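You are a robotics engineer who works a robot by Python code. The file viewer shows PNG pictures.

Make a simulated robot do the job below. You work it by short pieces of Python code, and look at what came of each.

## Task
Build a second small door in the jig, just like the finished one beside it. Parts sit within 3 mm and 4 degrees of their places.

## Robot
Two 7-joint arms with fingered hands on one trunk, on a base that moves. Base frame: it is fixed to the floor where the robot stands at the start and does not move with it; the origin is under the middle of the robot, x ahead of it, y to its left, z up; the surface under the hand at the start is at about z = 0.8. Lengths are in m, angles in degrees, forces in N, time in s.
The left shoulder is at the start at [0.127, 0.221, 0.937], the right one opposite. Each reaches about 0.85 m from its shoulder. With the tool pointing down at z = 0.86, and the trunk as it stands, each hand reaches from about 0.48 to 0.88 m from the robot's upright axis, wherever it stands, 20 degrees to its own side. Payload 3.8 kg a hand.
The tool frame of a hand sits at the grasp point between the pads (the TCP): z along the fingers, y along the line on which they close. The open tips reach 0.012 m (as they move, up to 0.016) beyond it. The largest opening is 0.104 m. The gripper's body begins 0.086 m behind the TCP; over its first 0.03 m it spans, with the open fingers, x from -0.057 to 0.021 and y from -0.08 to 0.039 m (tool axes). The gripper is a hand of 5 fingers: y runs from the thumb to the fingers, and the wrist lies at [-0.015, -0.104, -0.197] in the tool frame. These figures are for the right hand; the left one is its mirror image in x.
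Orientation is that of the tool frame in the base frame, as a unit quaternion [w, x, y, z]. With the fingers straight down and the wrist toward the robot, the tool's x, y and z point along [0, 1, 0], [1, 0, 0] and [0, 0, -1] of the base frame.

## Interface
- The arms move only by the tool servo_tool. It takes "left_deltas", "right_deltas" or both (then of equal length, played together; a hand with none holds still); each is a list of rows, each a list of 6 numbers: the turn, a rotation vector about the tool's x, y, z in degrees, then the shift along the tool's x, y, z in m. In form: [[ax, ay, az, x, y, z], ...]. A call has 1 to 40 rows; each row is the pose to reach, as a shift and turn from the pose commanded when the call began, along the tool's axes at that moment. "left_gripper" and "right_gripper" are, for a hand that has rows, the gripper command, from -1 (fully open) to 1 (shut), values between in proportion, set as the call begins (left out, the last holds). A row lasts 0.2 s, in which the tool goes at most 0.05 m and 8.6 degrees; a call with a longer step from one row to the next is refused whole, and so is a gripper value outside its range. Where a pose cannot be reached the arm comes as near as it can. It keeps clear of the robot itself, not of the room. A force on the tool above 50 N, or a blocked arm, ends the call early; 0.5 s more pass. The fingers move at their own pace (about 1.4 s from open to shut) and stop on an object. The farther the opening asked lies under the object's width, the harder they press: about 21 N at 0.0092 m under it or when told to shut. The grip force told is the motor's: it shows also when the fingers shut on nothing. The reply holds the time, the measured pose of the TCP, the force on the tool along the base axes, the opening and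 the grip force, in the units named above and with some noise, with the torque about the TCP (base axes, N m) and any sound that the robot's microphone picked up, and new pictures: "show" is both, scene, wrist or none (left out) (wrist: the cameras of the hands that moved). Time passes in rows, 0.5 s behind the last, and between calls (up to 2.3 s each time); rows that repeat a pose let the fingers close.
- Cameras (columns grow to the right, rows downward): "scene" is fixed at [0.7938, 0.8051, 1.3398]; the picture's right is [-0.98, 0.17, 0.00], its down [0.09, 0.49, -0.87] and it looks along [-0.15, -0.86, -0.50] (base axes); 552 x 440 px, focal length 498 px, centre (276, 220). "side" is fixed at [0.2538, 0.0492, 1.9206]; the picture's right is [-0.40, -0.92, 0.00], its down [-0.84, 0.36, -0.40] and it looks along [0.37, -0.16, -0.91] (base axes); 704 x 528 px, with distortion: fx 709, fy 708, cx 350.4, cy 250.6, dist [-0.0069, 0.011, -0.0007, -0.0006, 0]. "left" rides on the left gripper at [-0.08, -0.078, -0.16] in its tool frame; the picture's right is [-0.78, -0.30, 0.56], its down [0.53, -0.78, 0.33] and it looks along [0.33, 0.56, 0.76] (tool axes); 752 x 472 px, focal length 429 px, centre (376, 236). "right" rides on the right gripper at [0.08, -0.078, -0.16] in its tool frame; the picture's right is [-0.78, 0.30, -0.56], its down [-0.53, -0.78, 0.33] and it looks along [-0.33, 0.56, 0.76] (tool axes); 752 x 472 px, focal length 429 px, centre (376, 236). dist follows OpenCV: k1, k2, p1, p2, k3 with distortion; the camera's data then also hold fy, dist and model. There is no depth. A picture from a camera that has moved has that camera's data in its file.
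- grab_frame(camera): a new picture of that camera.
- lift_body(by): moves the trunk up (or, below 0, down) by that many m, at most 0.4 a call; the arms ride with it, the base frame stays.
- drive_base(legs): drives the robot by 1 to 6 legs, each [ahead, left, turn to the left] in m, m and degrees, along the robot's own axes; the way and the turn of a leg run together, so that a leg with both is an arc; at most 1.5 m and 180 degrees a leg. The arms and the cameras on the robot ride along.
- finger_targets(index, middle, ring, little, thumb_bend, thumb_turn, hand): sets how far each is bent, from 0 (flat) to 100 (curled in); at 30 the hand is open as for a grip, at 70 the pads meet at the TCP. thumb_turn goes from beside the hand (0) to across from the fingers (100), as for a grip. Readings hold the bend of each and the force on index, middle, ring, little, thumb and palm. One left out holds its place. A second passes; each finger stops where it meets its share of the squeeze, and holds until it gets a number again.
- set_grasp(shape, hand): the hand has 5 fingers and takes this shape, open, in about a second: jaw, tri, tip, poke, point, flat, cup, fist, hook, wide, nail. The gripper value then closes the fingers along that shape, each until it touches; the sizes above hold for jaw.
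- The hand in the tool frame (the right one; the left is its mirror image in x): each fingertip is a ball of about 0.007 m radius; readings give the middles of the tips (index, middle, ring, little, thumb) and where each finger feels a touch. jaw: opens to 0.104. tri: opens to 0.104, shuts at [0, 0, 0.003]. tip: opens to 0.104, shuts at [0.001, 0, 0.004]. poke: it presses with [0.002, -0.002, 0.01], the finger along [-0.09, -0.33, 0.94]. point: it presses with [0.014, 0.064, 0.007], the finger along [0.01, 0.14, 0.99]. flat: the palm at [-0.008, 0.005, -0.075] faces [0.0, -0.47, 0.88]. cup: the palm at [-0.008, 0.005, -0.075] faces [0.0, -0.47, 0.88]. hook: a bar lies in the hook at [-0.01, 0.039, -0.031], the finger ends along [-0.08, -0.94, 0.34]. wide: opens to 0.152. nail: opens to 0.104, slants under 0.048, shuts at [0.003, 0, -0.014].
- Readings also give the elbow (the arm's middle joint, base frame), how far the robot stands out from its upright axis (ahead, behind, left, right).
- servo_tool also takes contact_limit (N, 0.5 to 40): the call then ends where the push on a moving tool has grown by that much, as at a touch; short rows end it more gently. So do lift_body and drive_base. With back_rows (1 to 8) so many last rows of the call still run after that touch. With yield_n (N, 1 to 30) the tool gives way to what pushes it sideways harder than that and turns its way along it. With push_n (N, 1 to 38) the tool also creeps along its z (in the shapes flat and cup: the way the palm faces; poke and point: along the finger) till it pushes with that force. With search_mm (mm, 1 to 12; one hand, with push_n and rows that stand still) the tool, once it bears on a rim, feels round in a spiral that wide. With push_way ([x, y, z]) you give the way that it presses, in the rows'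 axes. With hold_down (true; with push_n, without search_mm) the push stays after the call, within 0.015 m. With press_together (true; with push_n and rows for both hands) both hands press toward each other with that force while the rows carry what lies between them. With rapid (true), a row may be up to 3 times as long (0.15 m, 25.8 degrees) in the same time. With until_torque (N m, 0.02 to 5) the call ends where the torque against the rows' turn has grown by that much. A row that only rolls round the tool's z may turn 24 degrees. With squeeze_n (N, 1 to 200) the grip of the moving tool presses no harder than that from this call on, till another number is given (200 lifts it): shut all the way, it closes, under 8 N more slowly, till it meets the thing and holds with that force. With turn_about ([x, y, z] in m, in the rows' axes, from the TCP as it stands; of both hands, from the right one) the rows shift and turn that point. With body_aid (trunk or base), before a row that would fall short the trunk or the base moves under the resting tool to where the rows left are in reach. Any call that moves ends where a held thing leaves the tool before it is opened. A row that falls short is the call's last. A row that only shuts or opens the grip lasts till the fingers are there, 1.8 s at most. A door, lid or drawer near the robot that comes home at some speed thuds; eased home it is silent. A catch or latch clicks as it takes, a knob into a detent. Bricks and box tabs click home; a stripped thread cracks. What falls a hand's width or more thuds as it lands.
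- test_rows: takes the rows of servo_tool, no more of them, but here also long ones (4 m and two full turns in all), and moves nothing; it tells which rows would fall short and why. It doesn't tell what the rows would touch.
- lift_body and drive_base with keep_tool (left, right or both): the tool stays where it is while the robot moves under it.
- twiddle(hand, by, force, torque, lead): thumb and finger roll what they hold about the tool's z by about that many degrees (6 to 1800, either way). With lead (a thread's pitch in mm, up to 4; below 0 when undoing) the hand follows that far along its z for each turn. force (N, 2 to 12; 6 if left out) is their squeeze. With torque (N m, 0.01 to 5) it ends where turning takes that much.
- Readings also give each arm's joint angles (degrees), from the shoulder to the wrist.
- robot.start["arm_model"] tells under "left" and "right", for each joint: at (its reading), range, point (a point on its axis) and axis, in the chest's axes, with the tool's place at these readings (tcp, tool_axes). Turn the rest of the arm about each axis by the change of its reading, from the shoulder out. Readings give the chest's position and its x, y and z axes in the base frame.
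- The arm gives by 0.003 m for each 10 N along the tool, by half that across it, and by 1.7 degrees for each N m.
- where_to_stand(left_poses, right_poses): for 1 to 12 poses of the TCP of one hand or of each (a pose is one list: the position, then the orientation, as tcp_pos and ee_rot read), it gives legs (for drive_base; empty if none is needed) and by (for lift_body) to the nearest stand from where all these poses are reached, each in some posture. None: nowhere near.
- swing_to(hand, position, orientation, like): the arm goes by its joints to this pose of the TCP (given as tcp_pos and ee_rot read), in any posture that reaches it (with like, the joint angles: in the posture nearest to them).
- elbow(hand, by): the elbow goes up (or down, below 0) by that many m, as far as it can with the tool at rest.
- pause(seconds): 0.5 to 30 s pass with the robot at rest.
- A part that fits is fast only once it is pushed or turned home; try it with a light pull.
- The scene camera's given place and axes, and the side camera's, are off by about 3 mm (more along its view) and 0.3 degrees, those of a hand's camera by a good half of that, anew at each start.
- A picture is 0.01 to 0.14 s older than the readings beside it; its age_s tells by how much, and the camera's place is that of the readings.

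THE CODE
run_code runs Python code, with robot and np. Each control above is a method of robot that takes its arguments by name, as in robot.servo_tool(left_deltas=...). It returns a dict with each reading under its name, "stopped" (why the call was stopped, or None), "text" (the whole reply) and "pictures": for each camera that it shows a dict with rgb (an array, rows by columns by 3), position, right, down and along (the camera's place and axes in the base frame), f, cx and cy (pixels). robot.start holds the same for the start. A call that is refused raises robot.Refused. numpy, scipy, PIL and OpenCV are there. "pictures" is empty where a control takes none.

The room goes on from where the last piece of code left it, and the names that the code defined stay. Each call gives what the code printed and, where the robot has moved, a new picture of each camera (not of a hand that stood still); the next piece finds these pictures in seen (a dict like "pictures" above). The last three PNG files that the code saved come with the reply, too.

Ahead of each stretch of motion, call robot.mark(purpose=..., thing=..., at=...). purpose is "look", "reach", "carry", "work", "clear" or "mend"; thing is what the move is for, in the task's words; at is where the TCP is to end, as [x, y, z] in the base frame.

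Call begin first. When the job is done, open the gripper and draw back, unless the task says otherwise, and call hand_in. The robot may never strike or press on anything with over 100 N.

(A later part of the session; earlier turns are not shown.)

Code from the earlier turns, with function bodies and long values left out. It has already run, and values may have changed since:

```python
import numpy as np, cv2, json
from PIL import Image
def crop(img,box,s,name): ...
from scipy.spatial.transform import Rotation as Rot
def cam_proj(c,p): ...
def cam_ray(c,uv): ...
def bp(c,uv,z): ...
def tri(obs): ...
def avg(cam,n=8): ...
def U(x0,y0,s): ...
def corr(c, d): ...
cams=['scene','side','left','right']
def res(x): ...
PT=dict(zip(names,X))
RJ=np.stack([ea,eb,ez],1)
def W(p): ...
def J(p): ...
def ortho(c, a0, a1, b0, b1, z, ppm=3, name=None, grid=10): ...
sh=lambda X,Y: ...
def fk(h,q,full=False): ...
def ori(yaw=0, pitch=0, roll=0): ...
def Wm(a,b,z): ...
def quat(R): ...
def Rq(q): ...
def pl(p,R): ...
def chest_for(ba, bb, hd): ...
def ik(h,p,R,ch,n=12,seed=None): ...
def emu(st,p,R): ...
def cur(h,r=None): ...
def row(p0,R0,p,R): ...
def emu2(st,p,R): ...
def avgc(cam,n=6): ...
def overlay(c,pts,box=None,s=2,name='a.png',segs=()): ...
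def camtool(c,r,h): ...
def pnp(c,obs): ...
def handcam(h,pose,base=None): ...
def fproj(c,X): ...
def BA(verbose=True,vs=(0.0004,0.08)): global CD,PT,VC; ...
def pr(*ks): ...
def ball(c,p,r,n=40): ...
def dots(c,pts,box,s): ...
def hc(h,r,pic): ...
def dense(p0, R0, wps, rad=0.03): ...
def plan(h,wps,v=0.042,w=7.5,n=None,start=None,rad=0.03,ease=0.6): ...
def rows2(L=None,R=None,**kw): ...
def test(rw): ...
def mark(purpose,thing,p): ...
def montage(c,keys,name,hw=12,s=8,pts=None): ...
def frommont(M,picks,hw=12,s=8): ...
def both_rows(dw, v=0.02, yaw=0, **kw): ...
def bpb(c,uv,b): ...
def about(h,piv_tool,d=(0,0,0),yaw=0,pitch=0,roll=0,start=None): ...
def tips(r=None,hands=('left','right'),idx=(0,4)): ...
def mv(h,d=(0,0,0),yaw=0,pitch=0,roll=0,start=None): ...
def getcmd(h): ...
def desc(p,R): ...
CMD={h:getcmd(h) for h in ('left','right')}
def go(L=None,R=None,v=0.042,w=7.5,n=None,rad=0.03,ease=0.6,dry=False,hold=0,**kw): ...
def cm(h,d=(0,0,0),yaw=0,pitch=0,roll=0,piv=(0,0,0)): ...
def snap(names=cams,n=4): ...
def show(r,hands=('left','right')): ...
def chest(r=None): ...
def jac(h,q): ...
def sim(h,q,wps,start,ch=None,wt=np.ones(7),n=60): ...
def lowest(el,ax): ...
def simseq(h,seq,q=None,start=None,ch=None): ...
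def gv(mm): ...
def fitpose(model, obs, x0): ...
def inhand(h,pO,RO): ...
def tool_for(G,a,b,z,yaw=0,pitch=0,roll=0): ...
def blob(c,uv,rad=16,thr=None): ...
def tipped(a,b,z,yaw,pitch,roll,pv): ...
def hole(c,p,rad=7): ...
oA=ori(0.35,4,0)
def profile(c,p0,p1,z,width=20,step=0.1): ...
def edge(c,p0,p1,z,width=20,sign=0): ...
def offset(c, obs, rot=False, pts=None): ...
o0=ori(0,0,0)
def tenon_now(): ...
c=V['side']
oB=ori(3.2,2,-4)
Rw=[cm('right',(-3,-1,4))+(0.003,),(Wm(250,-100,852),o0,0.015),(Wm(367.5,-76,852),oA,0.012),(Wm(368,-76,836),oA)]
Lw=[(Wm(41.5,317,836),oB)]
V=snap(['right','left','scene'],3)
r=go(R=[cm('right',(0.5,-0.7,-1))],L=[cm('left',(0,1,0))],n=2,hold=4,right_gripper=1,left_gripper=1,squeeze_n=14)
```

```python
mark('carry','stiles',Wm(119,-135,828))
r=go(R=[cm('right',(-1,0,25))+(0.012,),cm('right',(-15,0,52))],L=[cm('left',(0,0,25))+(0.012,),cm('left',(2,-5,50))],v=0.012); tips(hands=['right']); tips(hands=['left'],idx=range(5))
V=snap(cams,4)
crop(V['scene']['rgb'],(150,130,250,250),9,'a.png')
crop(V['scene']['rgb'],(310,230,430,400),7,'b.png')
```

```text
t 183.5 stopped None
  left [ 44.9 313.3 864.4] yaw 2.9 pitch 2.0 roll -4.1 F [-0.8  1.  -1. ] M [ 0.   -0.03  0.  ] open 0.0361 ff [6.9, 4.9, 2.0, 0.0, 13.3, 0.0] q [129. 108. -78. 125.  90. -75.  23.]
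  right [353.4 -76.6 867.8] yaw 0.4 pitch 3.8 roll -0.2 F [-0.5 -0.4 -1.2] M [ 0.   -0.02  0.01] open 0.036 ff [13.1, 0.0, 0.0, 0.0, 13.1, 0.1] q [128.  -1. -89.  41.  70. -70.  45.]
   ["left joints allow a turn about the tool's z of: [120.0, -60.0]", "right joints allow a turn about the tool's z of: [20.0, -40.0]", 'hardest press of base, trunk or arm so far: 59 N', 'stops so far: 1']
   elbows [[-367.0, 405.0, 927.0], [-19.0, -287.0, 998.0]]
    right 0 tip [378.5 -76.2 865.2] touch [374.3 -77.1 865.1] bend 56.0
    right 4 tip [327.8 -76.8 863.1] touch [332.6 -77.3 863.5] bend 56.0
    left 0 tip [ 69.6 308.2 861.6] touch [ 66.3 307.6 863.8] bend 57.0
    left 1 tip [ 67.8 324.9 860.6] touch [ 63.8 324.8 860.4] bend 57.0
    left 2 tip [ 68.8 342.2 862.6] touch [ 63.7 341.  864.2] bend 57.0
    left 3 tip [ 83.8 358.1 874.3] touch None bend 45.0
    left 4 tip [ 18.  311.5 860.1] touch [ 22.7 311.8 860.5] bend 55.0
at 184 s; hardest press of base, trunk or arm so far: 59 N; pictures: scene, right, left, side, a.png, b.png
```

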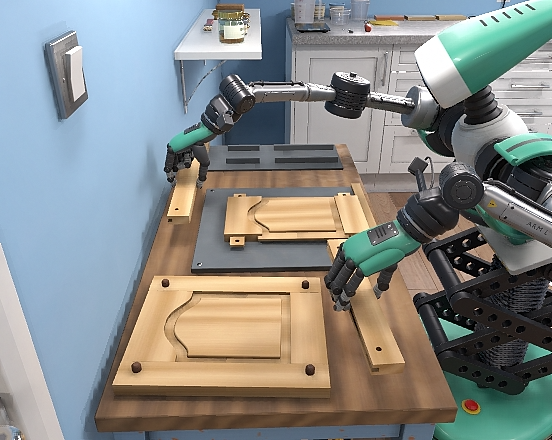

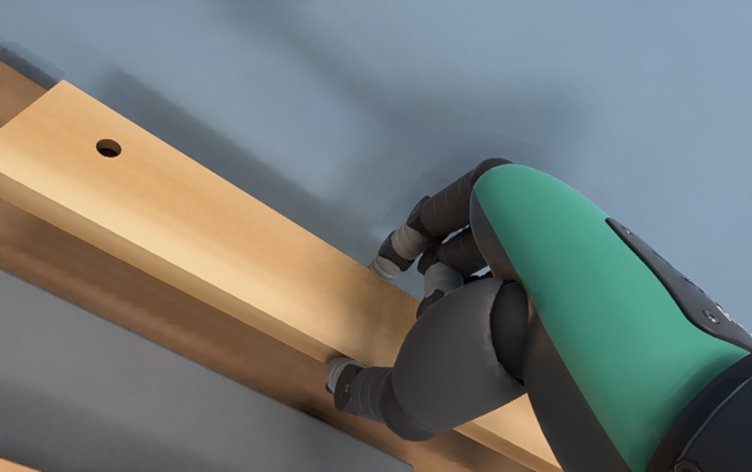

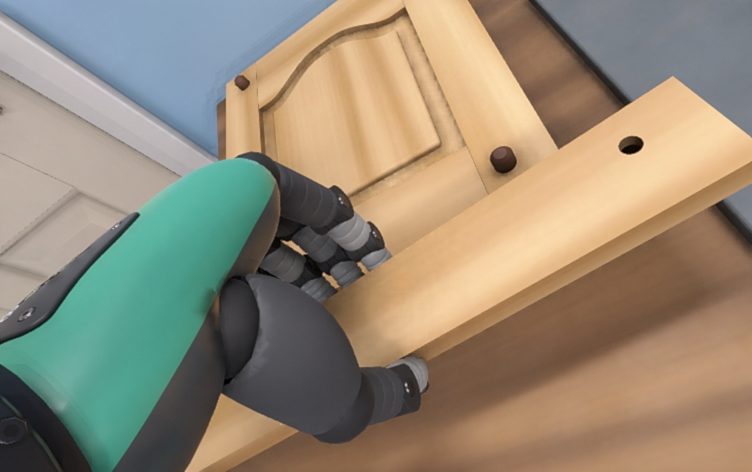

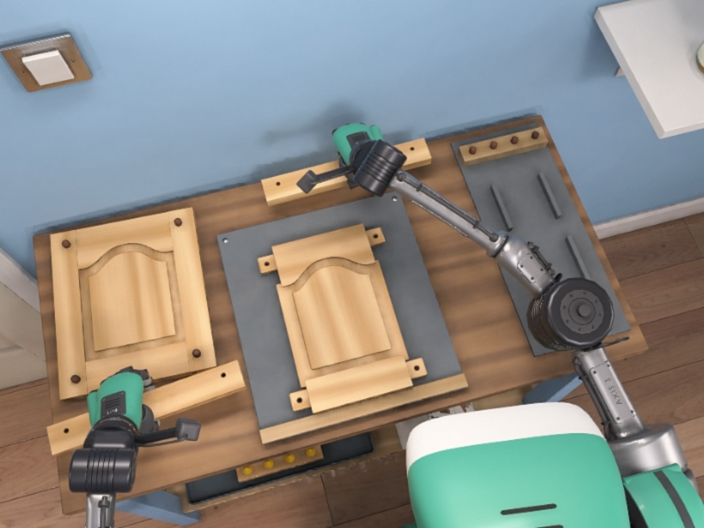

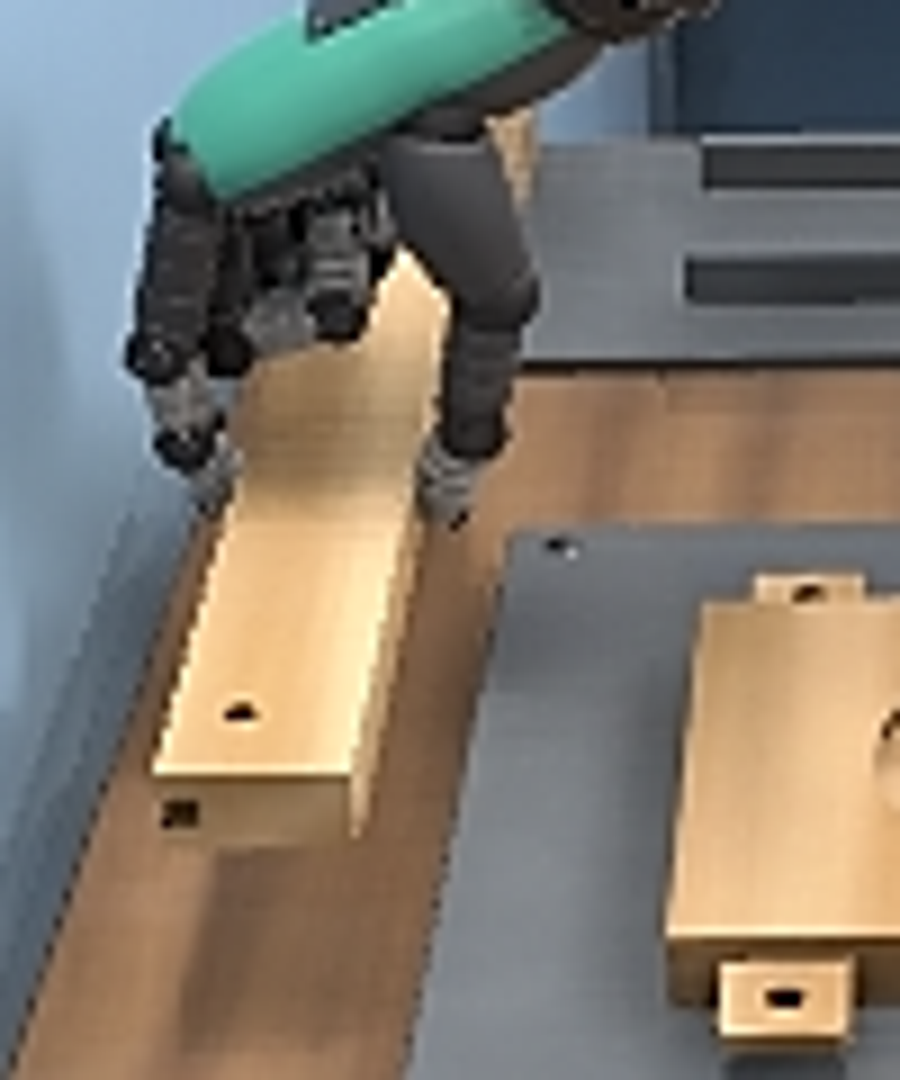

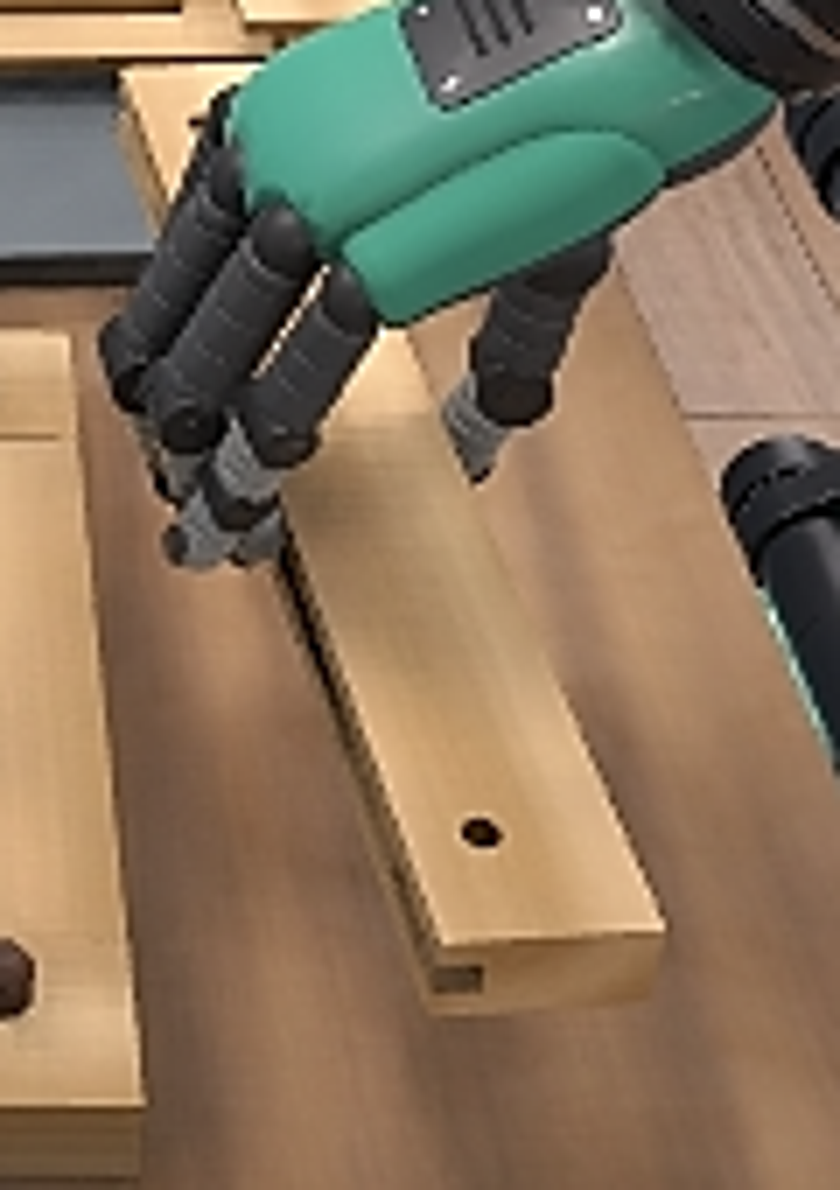

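```python
def zoom(img,box,s):
    x0,y0,x1,y1=box; return np.array(Image.fromarray(img[y0:y1,x0:x1]).resize(((x1-x0)*s,(y1-y0)*s),Image.BICUBIC))
V=snap(cams,4)
Image.fromarray(np.hstack([zoom(V['right']['rgb'],(0,60,150,200),5),zoom(V['left']['rgb'],(602,60,752,200),5)])).save('a.png')
crop(V['side']['rgb'],(250,125,440,215),7,'b.png')
crop(V['side']['rgb'],(40,350,260,460),6,'c.png')
```

```text
at 184 s; hardest press of base, trunk or arm so far: 59 N; pictures: a.png, b.png, c.png
```

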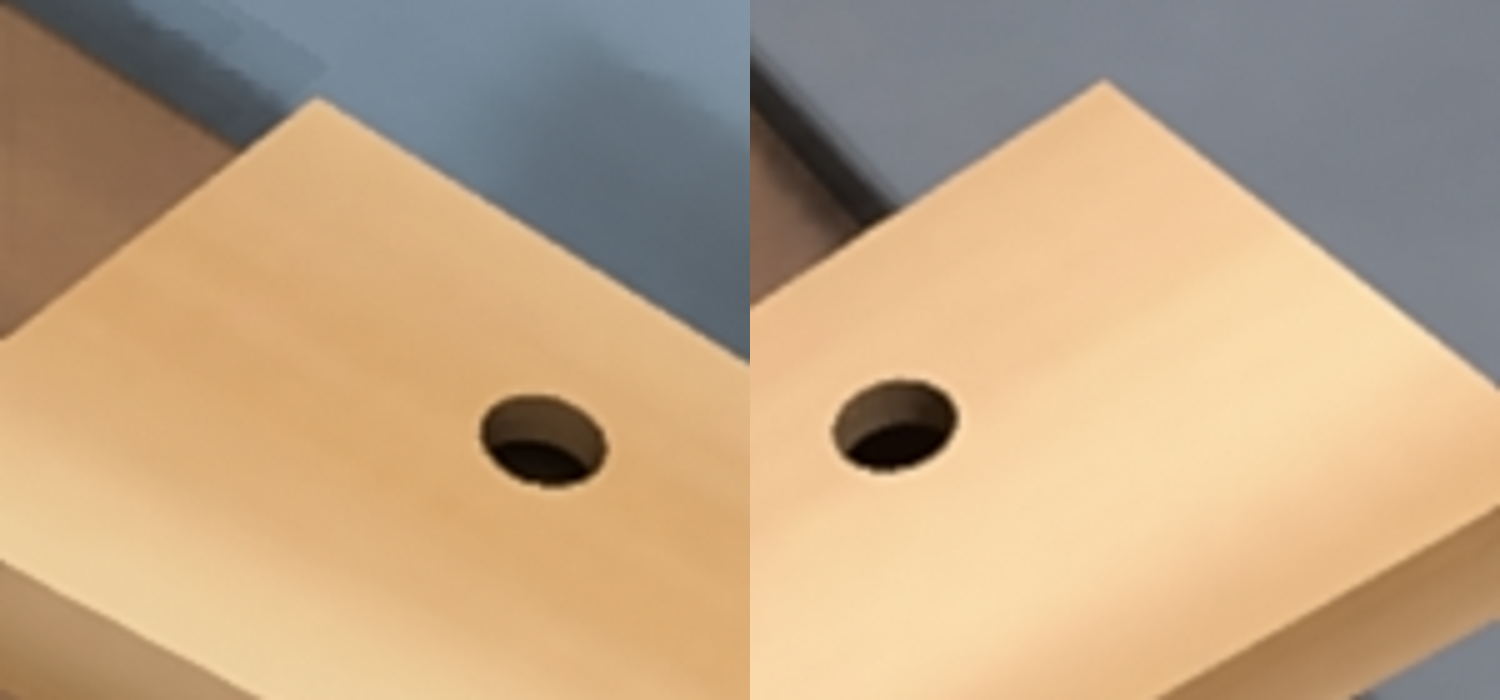

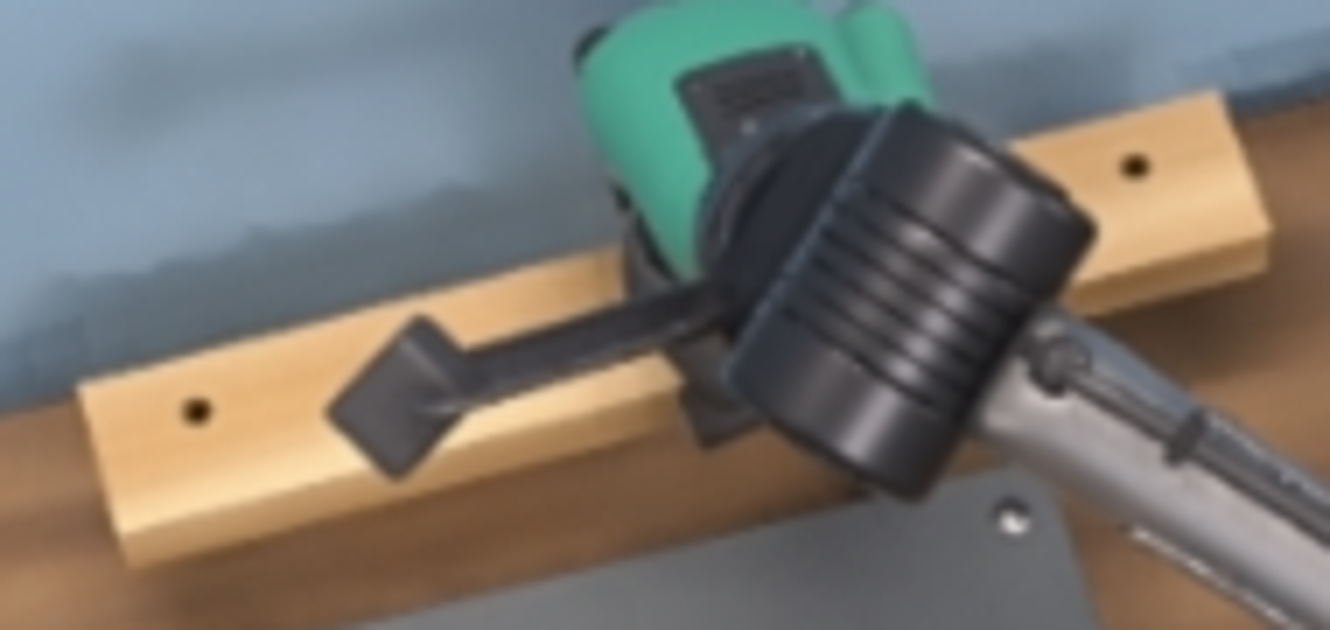

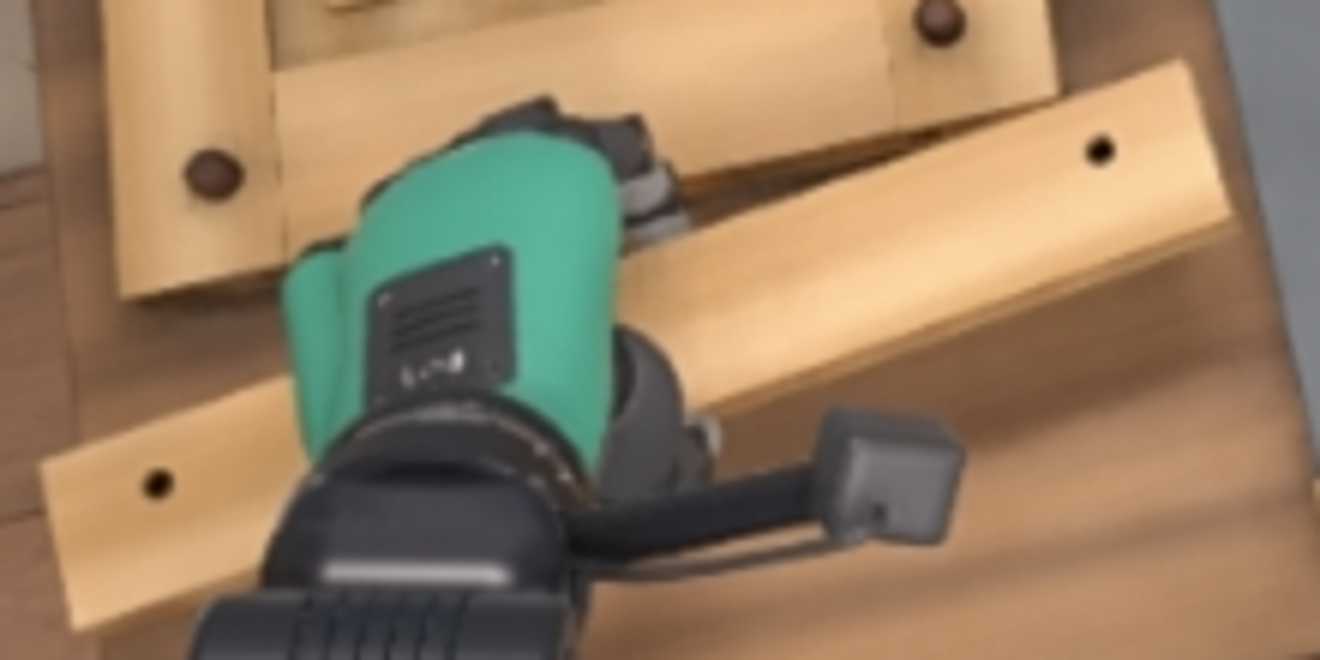

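```python
STM={'HL':(6,118.9,20),'HR':(6,-118.9,20),'LF':(21,145,20),'LN':(-21,145,20),'RF':(21,-145,20),'RN':(-21,-145,20),'LNb':(-21,145,0),'LFb':(21,145,0)}
ur=U(0,60,5); ul=lambda X,Y:(602+(X-750)/5,60+Y/5); ub=U(250,125,7); uc=U(40,350,6); sa_=U(150,130,9); sb_=U(310,230,7)
pA,RA=fitpose(STM,[(V['right'],'HL',ur(544,441)),(V['right'],'LF',ur(317,95)),(V['side'],'HL',ub(197,410)),(V['side'],'HR',ub(1135,165)),(V['side'],'LF',ub(76,387)),(V['side'],'RF',ub(1217,88)),(V['side'],'RN',ub(1272,228)),(V['side'],'LN',ub(119,534)),
  (V['scene'],'HL',sa_(240,712)),(V['scene'],'LF',sa_(152,773)),(V['scene'],'LN',sa_(352,773))],[352,-76,851,1,0,0])
pB,RB=fitpose(STM,[(V['left'],'HR',ul(895,426)),(V['left'],'RF',ul(1105,77)),(V['side'],'HL',uc(157,483)),(V['side'],'HR',uc(1100,149)),(V['side'],'LF',uc(38,466)),(V['side'],'LN',uc(75,633)),(V['side'],'RF',uc(1184,58)),(V['side'],'RN',uc(1233,213)),
  (V['scene'],'HL',sb_(481,832)),(V['scene'],'LF',sb_(443,945)),(V['scene'],'LN',sb_(665,930)),(V['scene'],'RF',sb_(119,72))],[44,314,851,5,0,0])
GA=inhand('right',pA,RA); GB=inhand('left',pB,RB)
tA=tool_for(GA,120.5,-139,826,90); tB=tool_for(GB,120.5,142,826,-90)
print(desc(*tA)); print(desc(*tB))
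Rw=[tool_for(GA,255,-105,856,22)+(0.06,),tool_for(GA,122,-141,853,90)+(0.015,),tA]
Lw=[tool_for(GB,72,255,856,-35)+(0.06,),tool_for(GB,122,144,853,-90)+(0.015,),tB]
simseq('right',[('A',Rw)]); simseq('left',[('B',Lw)]); go(R=Rw,L=Lw,v=0.03,w=6,dry=True)
def sweep(h,wps,G):
    rows=plan(h,wps,n=40,start=CMD[h])[0]; p0,R0=CMD[h]; out=[]
    for rw in rows:
        p=p0+R0@np.array(rw[3:]); R=R0@Rot.from_rotvec(np.radians(rw[:3])).as_matrix()
        out.append([J(p+R@(G[0]+G[1]@np.array([x,y,0])/1000))*1000 for x in(-21,21) for y in(-145,145)])
    return np.array(out)
sA=sweep('right',Rw,GA); sB=sweep('left',Lw,GB)
print('A max a',sA[...,0].max(),'min a',sA[...,0].min(),'B min a',sB[...,0].min(),'gap',(sB[...,1].min(1)-sA[...,1].max(1)).min())
for i in range(24,40,3): print(np.round(sA[i]).tolist(),np.round(sB[i]).tolist())
```

```text
pose [352.67 -76.11 851.58   0.6    1.64  -1.36] res [-0.1  0.4 -0.3  0.1  0.1 -0.5  0.1 -0.2  0.3 -0.9  0.1 -0.2 -0.1  0.3 -0.1 -0.4 -0.5 -0.2 -0.4 -0.2 -0.6 -0.1]
pose [ 42.16 314.89 850.21   4.91   2.24  -1.3 ] res [ 0.3  0.2 -0.   0.2  0.1  0.3 -0.3 -0.5  0.1 -0.3 -0.1 -0.2 -0.6 -0.6 -0.5 -0.4 -0.   0.1 -0.  -0.2  0.2  0.  -0.4 -0.9]
[ 121.4 -137.8  842.2] yaw 89.73 pitch 2.18 roll 1.20
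[118.3 138.9 840. ] yaw -91.90 pitch -0.32 roll -2.91
A        [112.  39. -71.  95. 112. -76. -34.] elbow [ -64. -488.  934.] lowest 866 at a=-64 b=-488 margin 24 err 0.0
B        [123.  63. -83.  91. 127. -88. -59.] elbow [-148.  366.  958.] lowest 854 at a=-360 b=407 margin 20 err 0.0
every row is in reach [22, 22]
A max a 373.1664703382617 min a -24.49999999999995 B min a -41.29232859607092 gap 95.57963917800554
[[294.0, -212.0, 854.0], [36.0, -79.0, 854.0], [313.0, -174.0, 854.0], [55.0, -42.0, 854.0]] [[-41.0, 151.0, 855.0], [212.0, 292.0, 855.0], [-21.0, 114.0, 855.0], [233.0, 255.0, 855.0]]
[[289.0, -197.0, 854.0], [14.0, -105.0, 854.0], [302.0, -158.0, 854.0], [28.0, -65.0, 854.0]] [[-40.0, 155.0, 854.0], [233.0, 254.0, 854.0], [-25.0, 115.0, 854.0], [247.0, 215.0, 854.0]]
[[282.0, -183.0, 853.0], [-3.0, -129.0, 853.0], [289.0, -142.0, 853.0], [5.0, -87.0, 853.0]] [[-35.0, 159.0, 854.0], [249.0, 218.0, 854.0], [-26.0, 118.0, 854.0], [258.0, 177.0, 854.0]]
[[275.0, -170.0, 853.0], [-14.0, -149.0, 853.0], [278.0, -128.0, 853.0], [-11.0, -107.0, 853.0]] [[-29.0, 164.0, 853.0], [260.0, 187.0, 853.0], [-25.0, 122.0, 853.0], [264.0, 146.0, 853.0]]
[[268.0, -161.0, 847.0], [-22.0, -161.0, 847.0], [268.0, -119.0, 847.0], [-22.0, -119.0, 847.0]] [[-24.0, 167.0, 848.0], [266.0, 167.0, 848.0], [-24.0, 125.0, 848.0], [266.0, 125.0, 848.0]]
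[[266.0, -160.0, 826.0], [-24.0, -160.0, 826.0], [266.0, -118.0, 826.0], [-24.0, -118.0, 826.0]] [[-25.0, 163.0, 826.0], [266.0, 163.0, 826.0], [-25.0, 121.0, 826.0], [266.0, 121.0, 826.0]]
at 184 s; hardest press of base, trunk or arm so far: 59 N; pictures: scene, side
```

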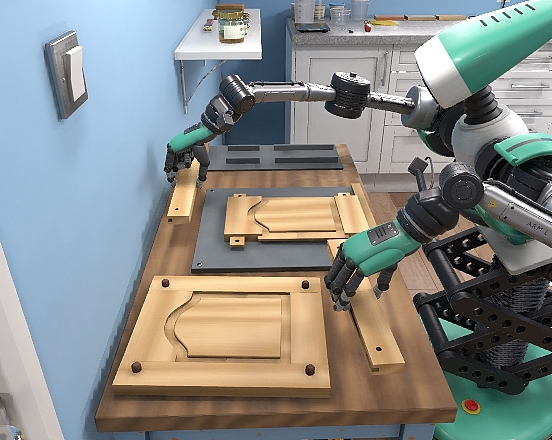

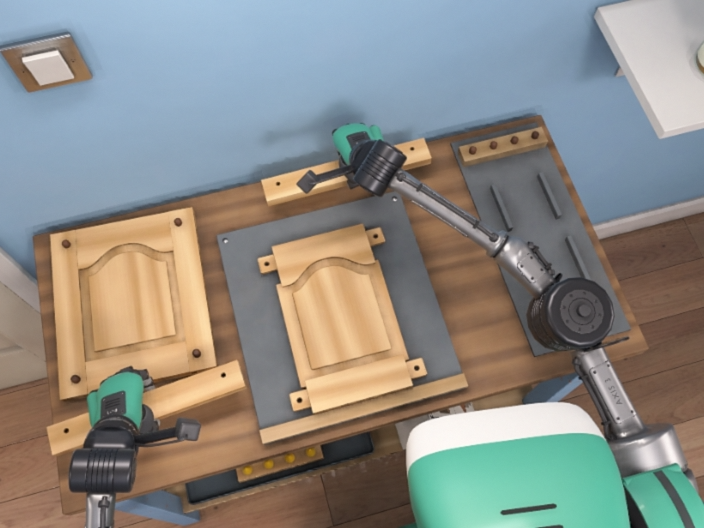

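```python
r=go(R=Rw,L=Lw,v=0.03,w=6); tips(hands=['right']); tips(hands=['left'],idx=range(5))
V=snap(cams,4)
ortho(V['side'],-60,300,-200,200,0.846,3.5,'a.png')
crop(V['scene']['rgb'],(195,165,405,280),7,'b.png')
```

```text
t 188.4 stopped None
  left [117.3 139.6 838.3] yaw -91.9 pitch -0.7 roll -2.7 F [-0.  -0.5 -1.3] M [-0.01 -0.02  0.07] open 0.035 ff [7.1, 4.8, 2.0, 0.0, 12.7, 0.0] q [122.  64. -85.  91. 127. -87. -60.]
  right [ 120.9 -138.7  841.3] yaw 89.6 pitch 2.2 roll 1.3 F [ 1.   0.  -0.7] M [-0.    0.01 -0.01] open 0.0357 ff [13.2, 0.0, 0.1, 0.0, 13.2, 0.0] q [112.  40. -71.  95. 112. -75. -34.]
   ["left joints allow a turn about the tool's z of: [100.0, -230.0]", "right joints allow a turn about the tool's z of: [220.0, -120.0]", 'hardest press of base, trunk or arm so far: 59 N', 'stops so far: 1']
   elbows [[-151.0, 369.0, 965.0], [-67.0, -487.0, 939.0]]
    right 0 tip [ 120.8 -113.6  838. ] touch [ 120.5 -117.   838.5] bend 56.0
    right 4 tip [ 120.7 -164.3  837.3] touch [ 120.7 -159.2  837.5] bend 56.0
    left 0 tip [110.2 115.6 834.2] touch [110.4 120.4 836.3] bend 57.0
    left 1 tip [126.1 115.7 834.6] touch [126.  119.7 834. ] bend 57.0
    left 2 tip [142.9 115.1 836.9] touch [143.7 119.4 837.2] bend 57.0
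    left 3 tip [158.4  96.7 847.3] touch None bend 45.0
    left 4 tip [116.9 166.2 834.9] touch [117.4 161.3 836.3] bend 56.0
at 188 s; hardest press of base, trunk or arm so far: 59 N; pictures: scene, right, left, side, a.png, b.png
```

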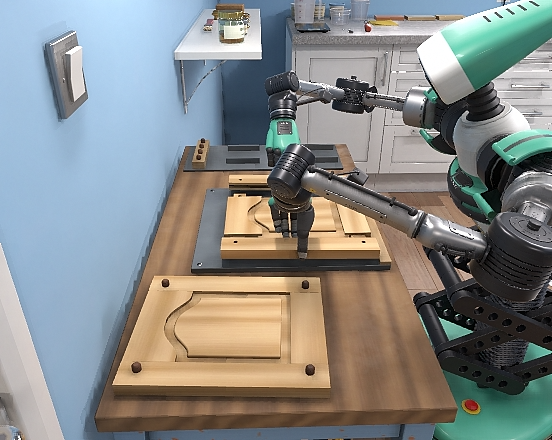

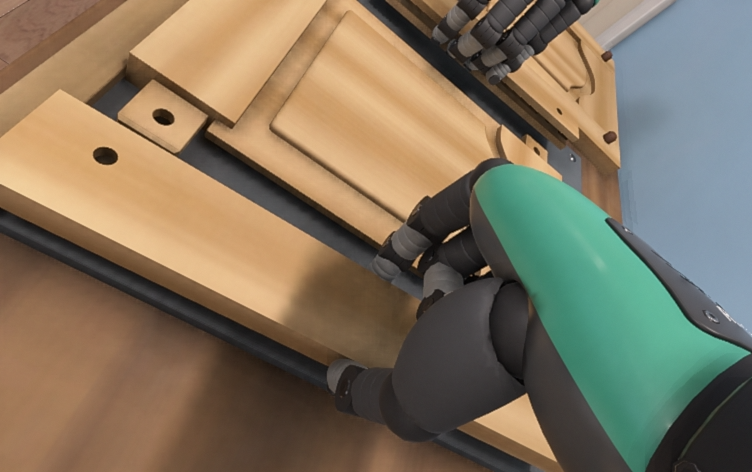

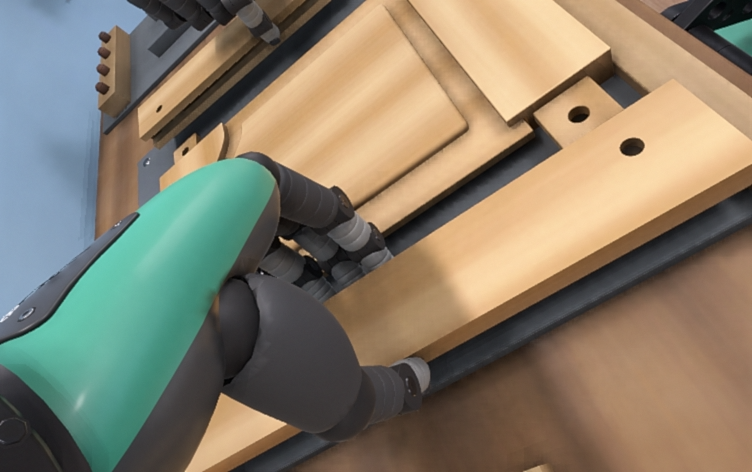

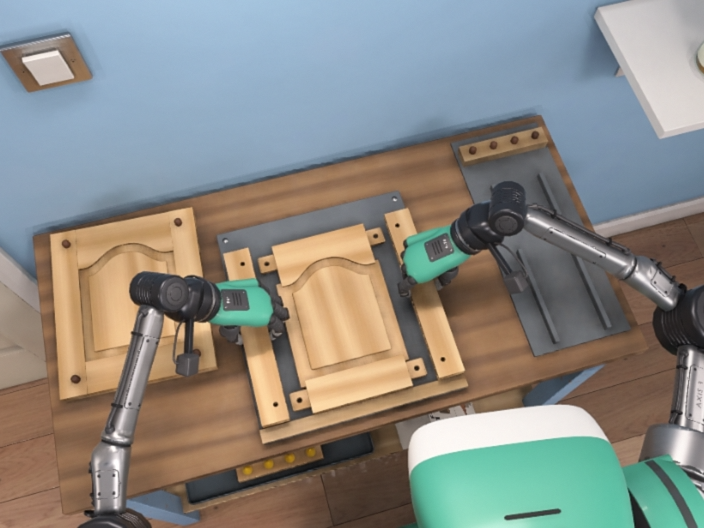

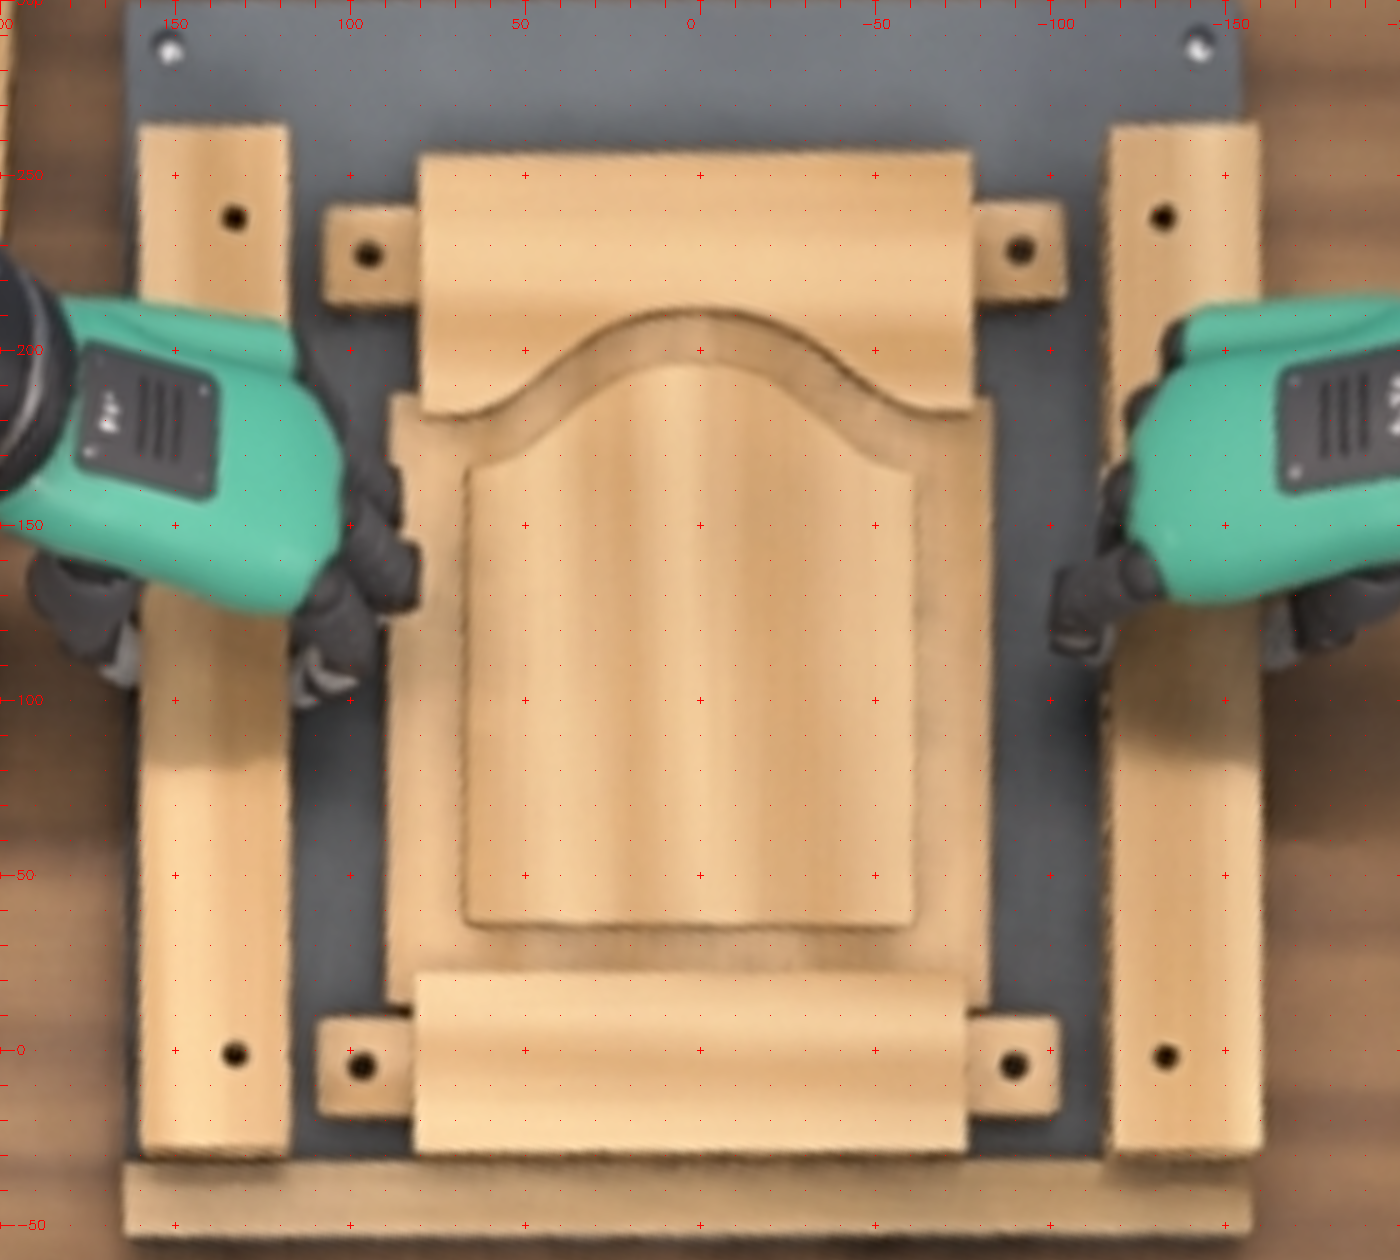

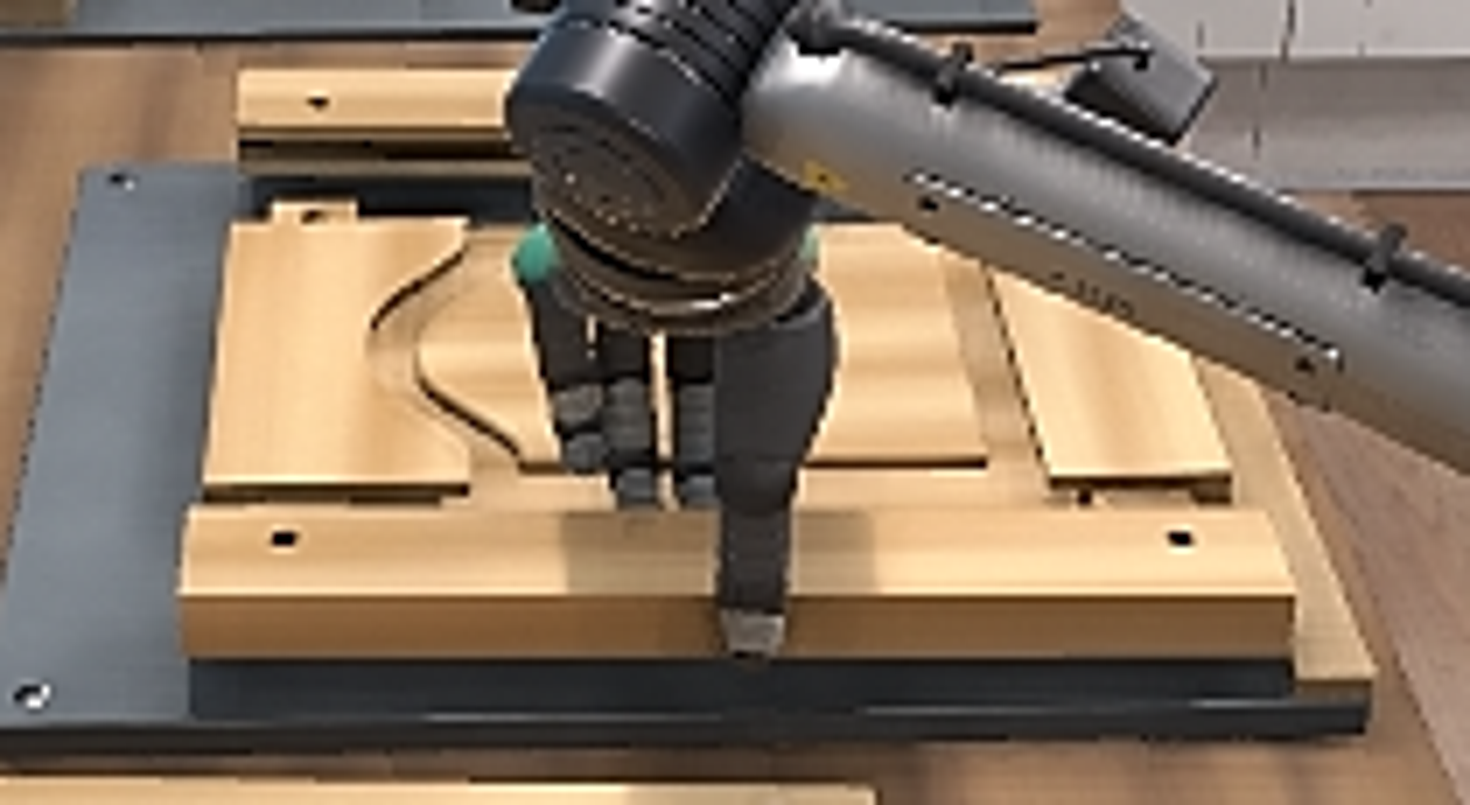

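```python
V=snap(cams,6)
Image.fromarray(np.hstack([zoom(V['right']['rgb'],(30,40,230,190),4),zoom(V['left']['rgb'],(500,30,700,180),4)])).save('a.png')
Image.fromarray(np.hstack([zoom(V['right']['rgb'],(510,80,610,180),7),zoom(V['left']['rgb'],(120,75,220,175),7)])).save('b.png')
def holeuv(c,uv,rad=5):
    x0,y0=int(uv[0])-rad,int(uv[1])-rad
    q=c['rgb'][y0:y0+2*rad+1,x0:x0+2*rad+1].astype(float)[...,0]
    big=cv2.resize(q,None,fx=8,fy=8,interpolation=cv2.INTER_CUBIC)
    bg=np.percentile(q,70); th=0.5*(bg+q[rad-2:rad+3,rad-2:rad+3].min())
    n,lab,st,ce=cv2.connectedComponentsWithStats((big<th).astype(np.uint8))
    i=1+np.argmin([np.linalg.norm((ce[k]+.5)/8+[x0,y0]-np.array(uv)) for k in range(1,n)])
    return (ce[i]+.5)/8+[x0,y0]
for cn,uv in (('side',(242.5,264)),('side',(276,404)),('side',(400,224)),('side',(443,359)),('scene',(235.5,242)),('scene',(363.5,242)),('scene',(240.3,179.5))): print(cn,holeuv(V[cn],uv,4))
for cn,uv in (('right',(105,156)),('right',(163,117)),('left',(632,147)),('left',(578,114)),('left',(159,108)),('left',(186,151)),('right',(537,150)),('right',(559,111))): print(cn,blob(V[cn],uv,18 if uv[0] in(105,163,632,578) else 6))
```

```text
side [242.646  264.0084]
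side [275.6354 404.5374]
side [397.6335 225.4857]
side [442.9215 359.3639]
scene [235.591  241.9868]
scene [363.6483 241.9639]
scene [240.5104 179.6608]
right ((105.49647903442383, 155.99211629231772), array([17.534 , 25.1059]))
right ((163.566530863444, 117.12110137939453), array([15.3232, 22.2244]))
left ((632.1423479715983, 146.97618865966797), array([17.7671, 24.6147]))
left ((578.8993212381998, 114.44996388753255), array([15.8133, 22.1395]))
left ((159.29243151346842, 108.84908612569173), array([3.1782, 8.3179]))
left ((185.41042200724283, 151.30664571126303), array([4.5434, 9.7445]))
right ((536.8261330922445, 150.96310106913248), array([3.5816, 8.7578]))
right ((559.4635709126791, 111.42873636881511), array([2.874 , 7.5884]))
at 188 s; hardest press of base, trunk or arm so far: 59 N; pictures: a.png, b.png
```

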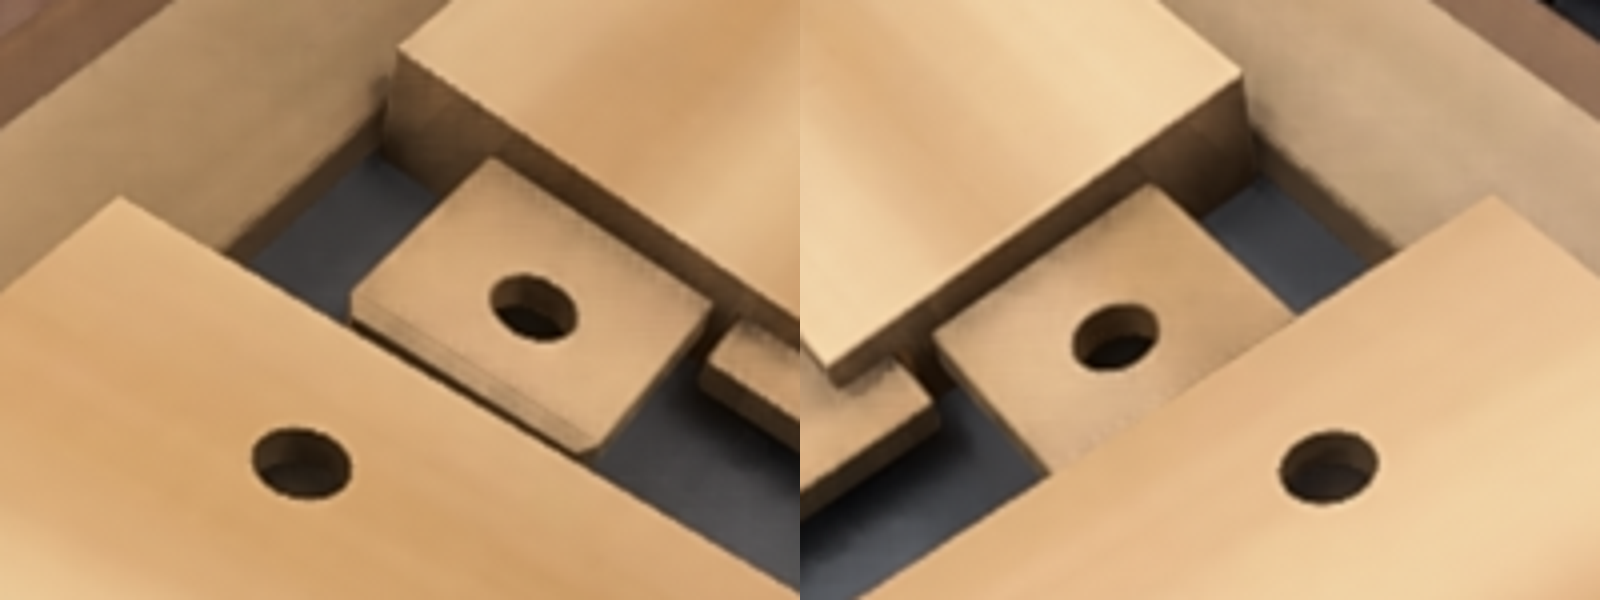

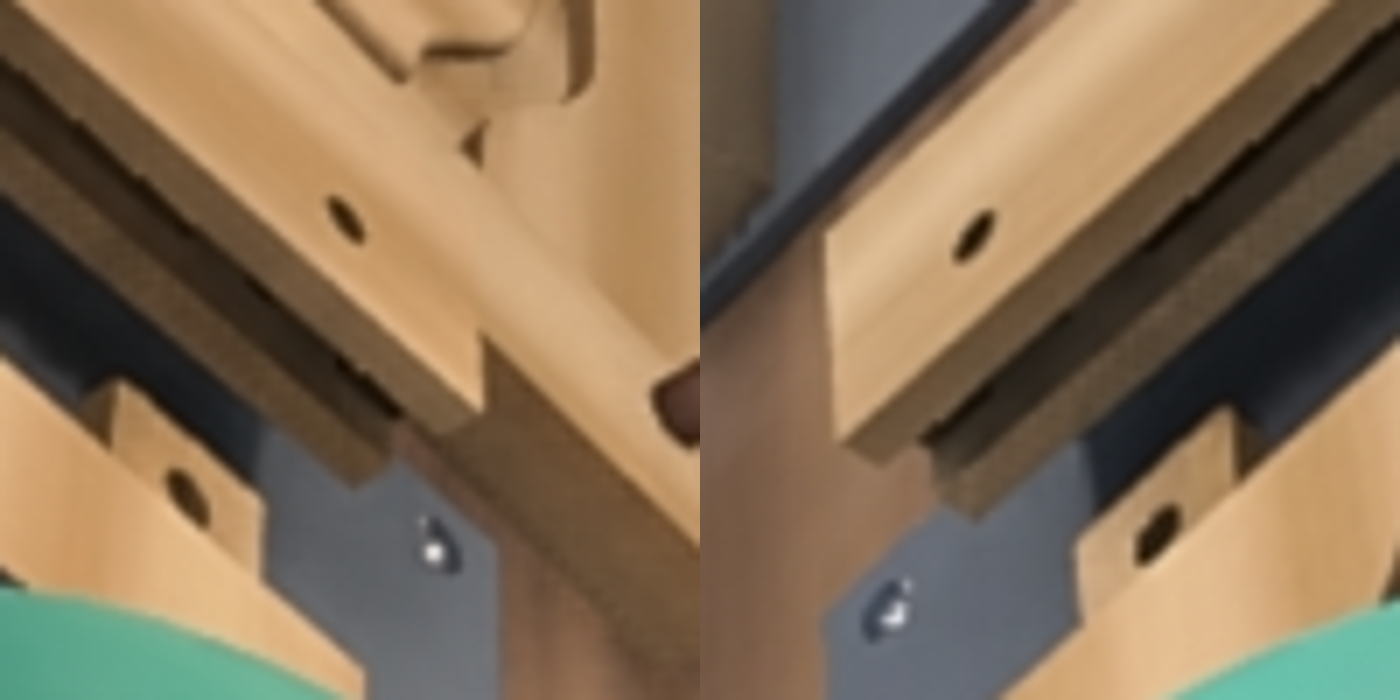

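```python
ur=U(30,40,4); ul=lambda X,Y:(500+(X-800)/4,30+Y/4); vr=U(510,80,7); vl=lambda X,Y:(120+(X-700)/7,75+Y/7)
Q={'bL':Wm(-0.2,96.5,825.2),'bR':Wm(0,-93.4,825.2),'bNR':Wm(-25.8,-78.4,830.6),'bNL':Wm(-26,81.5,830.6),'bFL':Wm(26,81.5,830.6),'bFR':Wm(26.1,-78.4,830.6),'tL':Wm(236.3,94.7,825.2),'tR':Wm(237.4,-95.2,825.2),'scrL':PT['scrL'],'scrR':PT['scrR']}
offR,cR=offset(V['right'],{'bR':(163.57,117.12),'bNR':ur(398,47),'bFR':(235.5,123.5),'tL':(536.8,151),'scrL':vr(438,545)},True,Q)
offL,cL=offset(V['left'],{'bL':(578.9,114.45),'bNL':ul(1243,73),'bFL':ul(828,368),'tR':(185.4,151.3),'scrR':vl(887,611)},True,Q)
# A is turned +90 (its 'L' end near), B is turned -90 (its 'R' end near)
pA,RA=fitpose(STM,[(cR,'HL',(105.5,156.0)),(cR,'LF',ur(121,195)),(V['side'],'HR',(397.63,225.49)),(V['side'],'HL',(442.92,359.36)),(V['scene'],'HR',(240.51,179.66)),(cL,'HR',(159.29,108.85)),(cL,'RF',vl(837,445)),(cL,'RN',vl(824,234))],[120,-139,826,90,0,0])
pB,RB=fitpose(STM,[(cL,'HR',(632.14,146.98)),(cL,'RF',ul(1492,194)),(V['side'],'HL',(242.65,264.0)),(V['side'],'HR',(275.64,404.54)),(V['scene'],'HL',(235.59,241.99)),(V['scene'],'HR',(363.65,241.96)),(cR,'HL',(559.46,111.43)),(cR,'LF',vr(485,413)),(cR,'LFb',vr(355,487))],[120,139,826,-90,0,0])
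for h in ('left','right'): print(h,'cmd',desc(*CMD[h]),'| meas',desc(*cur(h)))
```

```text
offset [-3.08  1.   -0.9  -0.   -0.22 -0.05] res [ 0.4 -0.9 -0.3  0.6 -0.1  0.4  0.2 -0.6 -0.1  0.5]
offset [-0.5  -2.98  1.17  0.08 -0.03 -0.01] res [-0.2 -0.9  0.4  0.6 -0.2  0.3 -0.  -0.1  0.   0.2]
pose [ 118.06 -139.28  824.91   90.58   -0.75   -1.62] res [ 0.7  0.  -0.4  0.  -0.3  0.2  0.2  0.2 -0.1  0.2  0.1 -0.2  0.1 -0.3  0.   0. ]
pose [118.75 138.57 824.47 -90.11   0.67   1.13] res [-0.2  0.   0.1  0.   0.2 -0.1 -0.1 -0.  -0.1 -0.3 -0.2  0.1  0.4 -0.6 -0.1 -0.7 -0.7  0.9]
left cmd [118.3 138.9 840. ] yaw -91.90 pitch -0.32 roll -2.91 | meas [117.3 139.6 838.3] yaw -91.85 pitch -0.69 roll -2.70
right cmd [ 121.4 -137.8  842.2] yaw 89.73 pitch 2.18 roll 1.20 | meas [ 120.9 -138.7  841.3] yaw 89.65 pitch 2.20 roll 1.31
at 188 s; hardest press of base, trunk or arm so far: 59 N; pictures: none, as the robot has not moved
```

```python
def objmove(h,pO,RO,a,b,z,yaw,pitch=0,roll=0):
    Rt=RJ@Rot.from_euler('ZXY',[yaw,roll,-pitch],degrees=True).as_matrix(); D=Rt@RO.T
    p,R=CMD[h]; return Wm(a,b,z)+D@(p-pO),D@R
Rw=[objmove('right',pA,RA,121.3,-137,820,90),objmove('right',pA,RA,121.3,-136,810.5,90)]
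Lw=[objmove('left',pB,RB,121.3,138,820,-90),objmove('left',pB,RB,121.3,138,810.8,-90)]
r=go(R=Rw,L=Lw,v=0.003,w=1.0,contact_limit=3); tips(hands=['right']); tips(hands=['left'],idx=range(5))
V=snap(cams,4)
ortho(V['side'],-60,300,-200,200,0.8306,3.5,'a.png')
crop(V['scene']['rgb'],(195,165,405,280),7,'b.png')
```

```text
t 190.2 stopped None
  left [120.9 137.9 826.6] yaw -91.7 pitch -1.1 roll -3.8 F [ 0.4 -0.4  0.7] M [ 0.   -0.01 -0.01] open 0.0348 ff [6.9, 4.9, 1.9, 0.0, 12.9, 0.0] q [121.  63. -85.  90. 126. -86. -60.]
  right [ 125.3 -135.7  827.8] yaw 89.2 pitch 2.8 roll 3.0 F [-0.2 -0.5 -1.1] M [ 0.04  0.02 -0.03] open 0.0359 ff [13.1, 0.1, 0.1, 0.0, 13.3, 0.1] q [110.  39. -72.  93. 112. -75. -35.]
   ["left joints allow a turn about the tool's z of: [100.0, -230.0]", "right joints allow a turn about the tool's z of: [220.0, -120.0]", 'hardest press of base, trunk or arm so far: 59 N', 'stops so far: 1']
   elbows [[-145.0, 363.0, 962.0], [-64.0, -485.0, 933.0]]
    right 0 tip [ 125.3 -110.6  824.7] touch [ 125.5 -114.6  824.7] bend 56.0
    right 4 tip [ 124.7 -161.3  823.6] touch [ 124.3 -157.3  823.6] bend 56.0
    left 0 tip [113.8 113.9 822.5] touch [114.1 117.3 823.6] bend 57.0
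    left 1 tip [129.8 114.  822.5] touch [129.8 117.9 821. ] bend 58.0
    left 2 tip [146.5 113.5 824.5] touch [146.5 118.1 825.6] bend 57.0
    left 3 tip [162.3  95.  834.5] touch None bend 45.0
    left 4 tip [120.4 164.5 823.4] touch [120.3 160.3 824.5] bend 56.0
at 190 s; hardest press of base, trunk or arm so far: 59 N; pictures: scene, right, left, side, a.png, b.png
```

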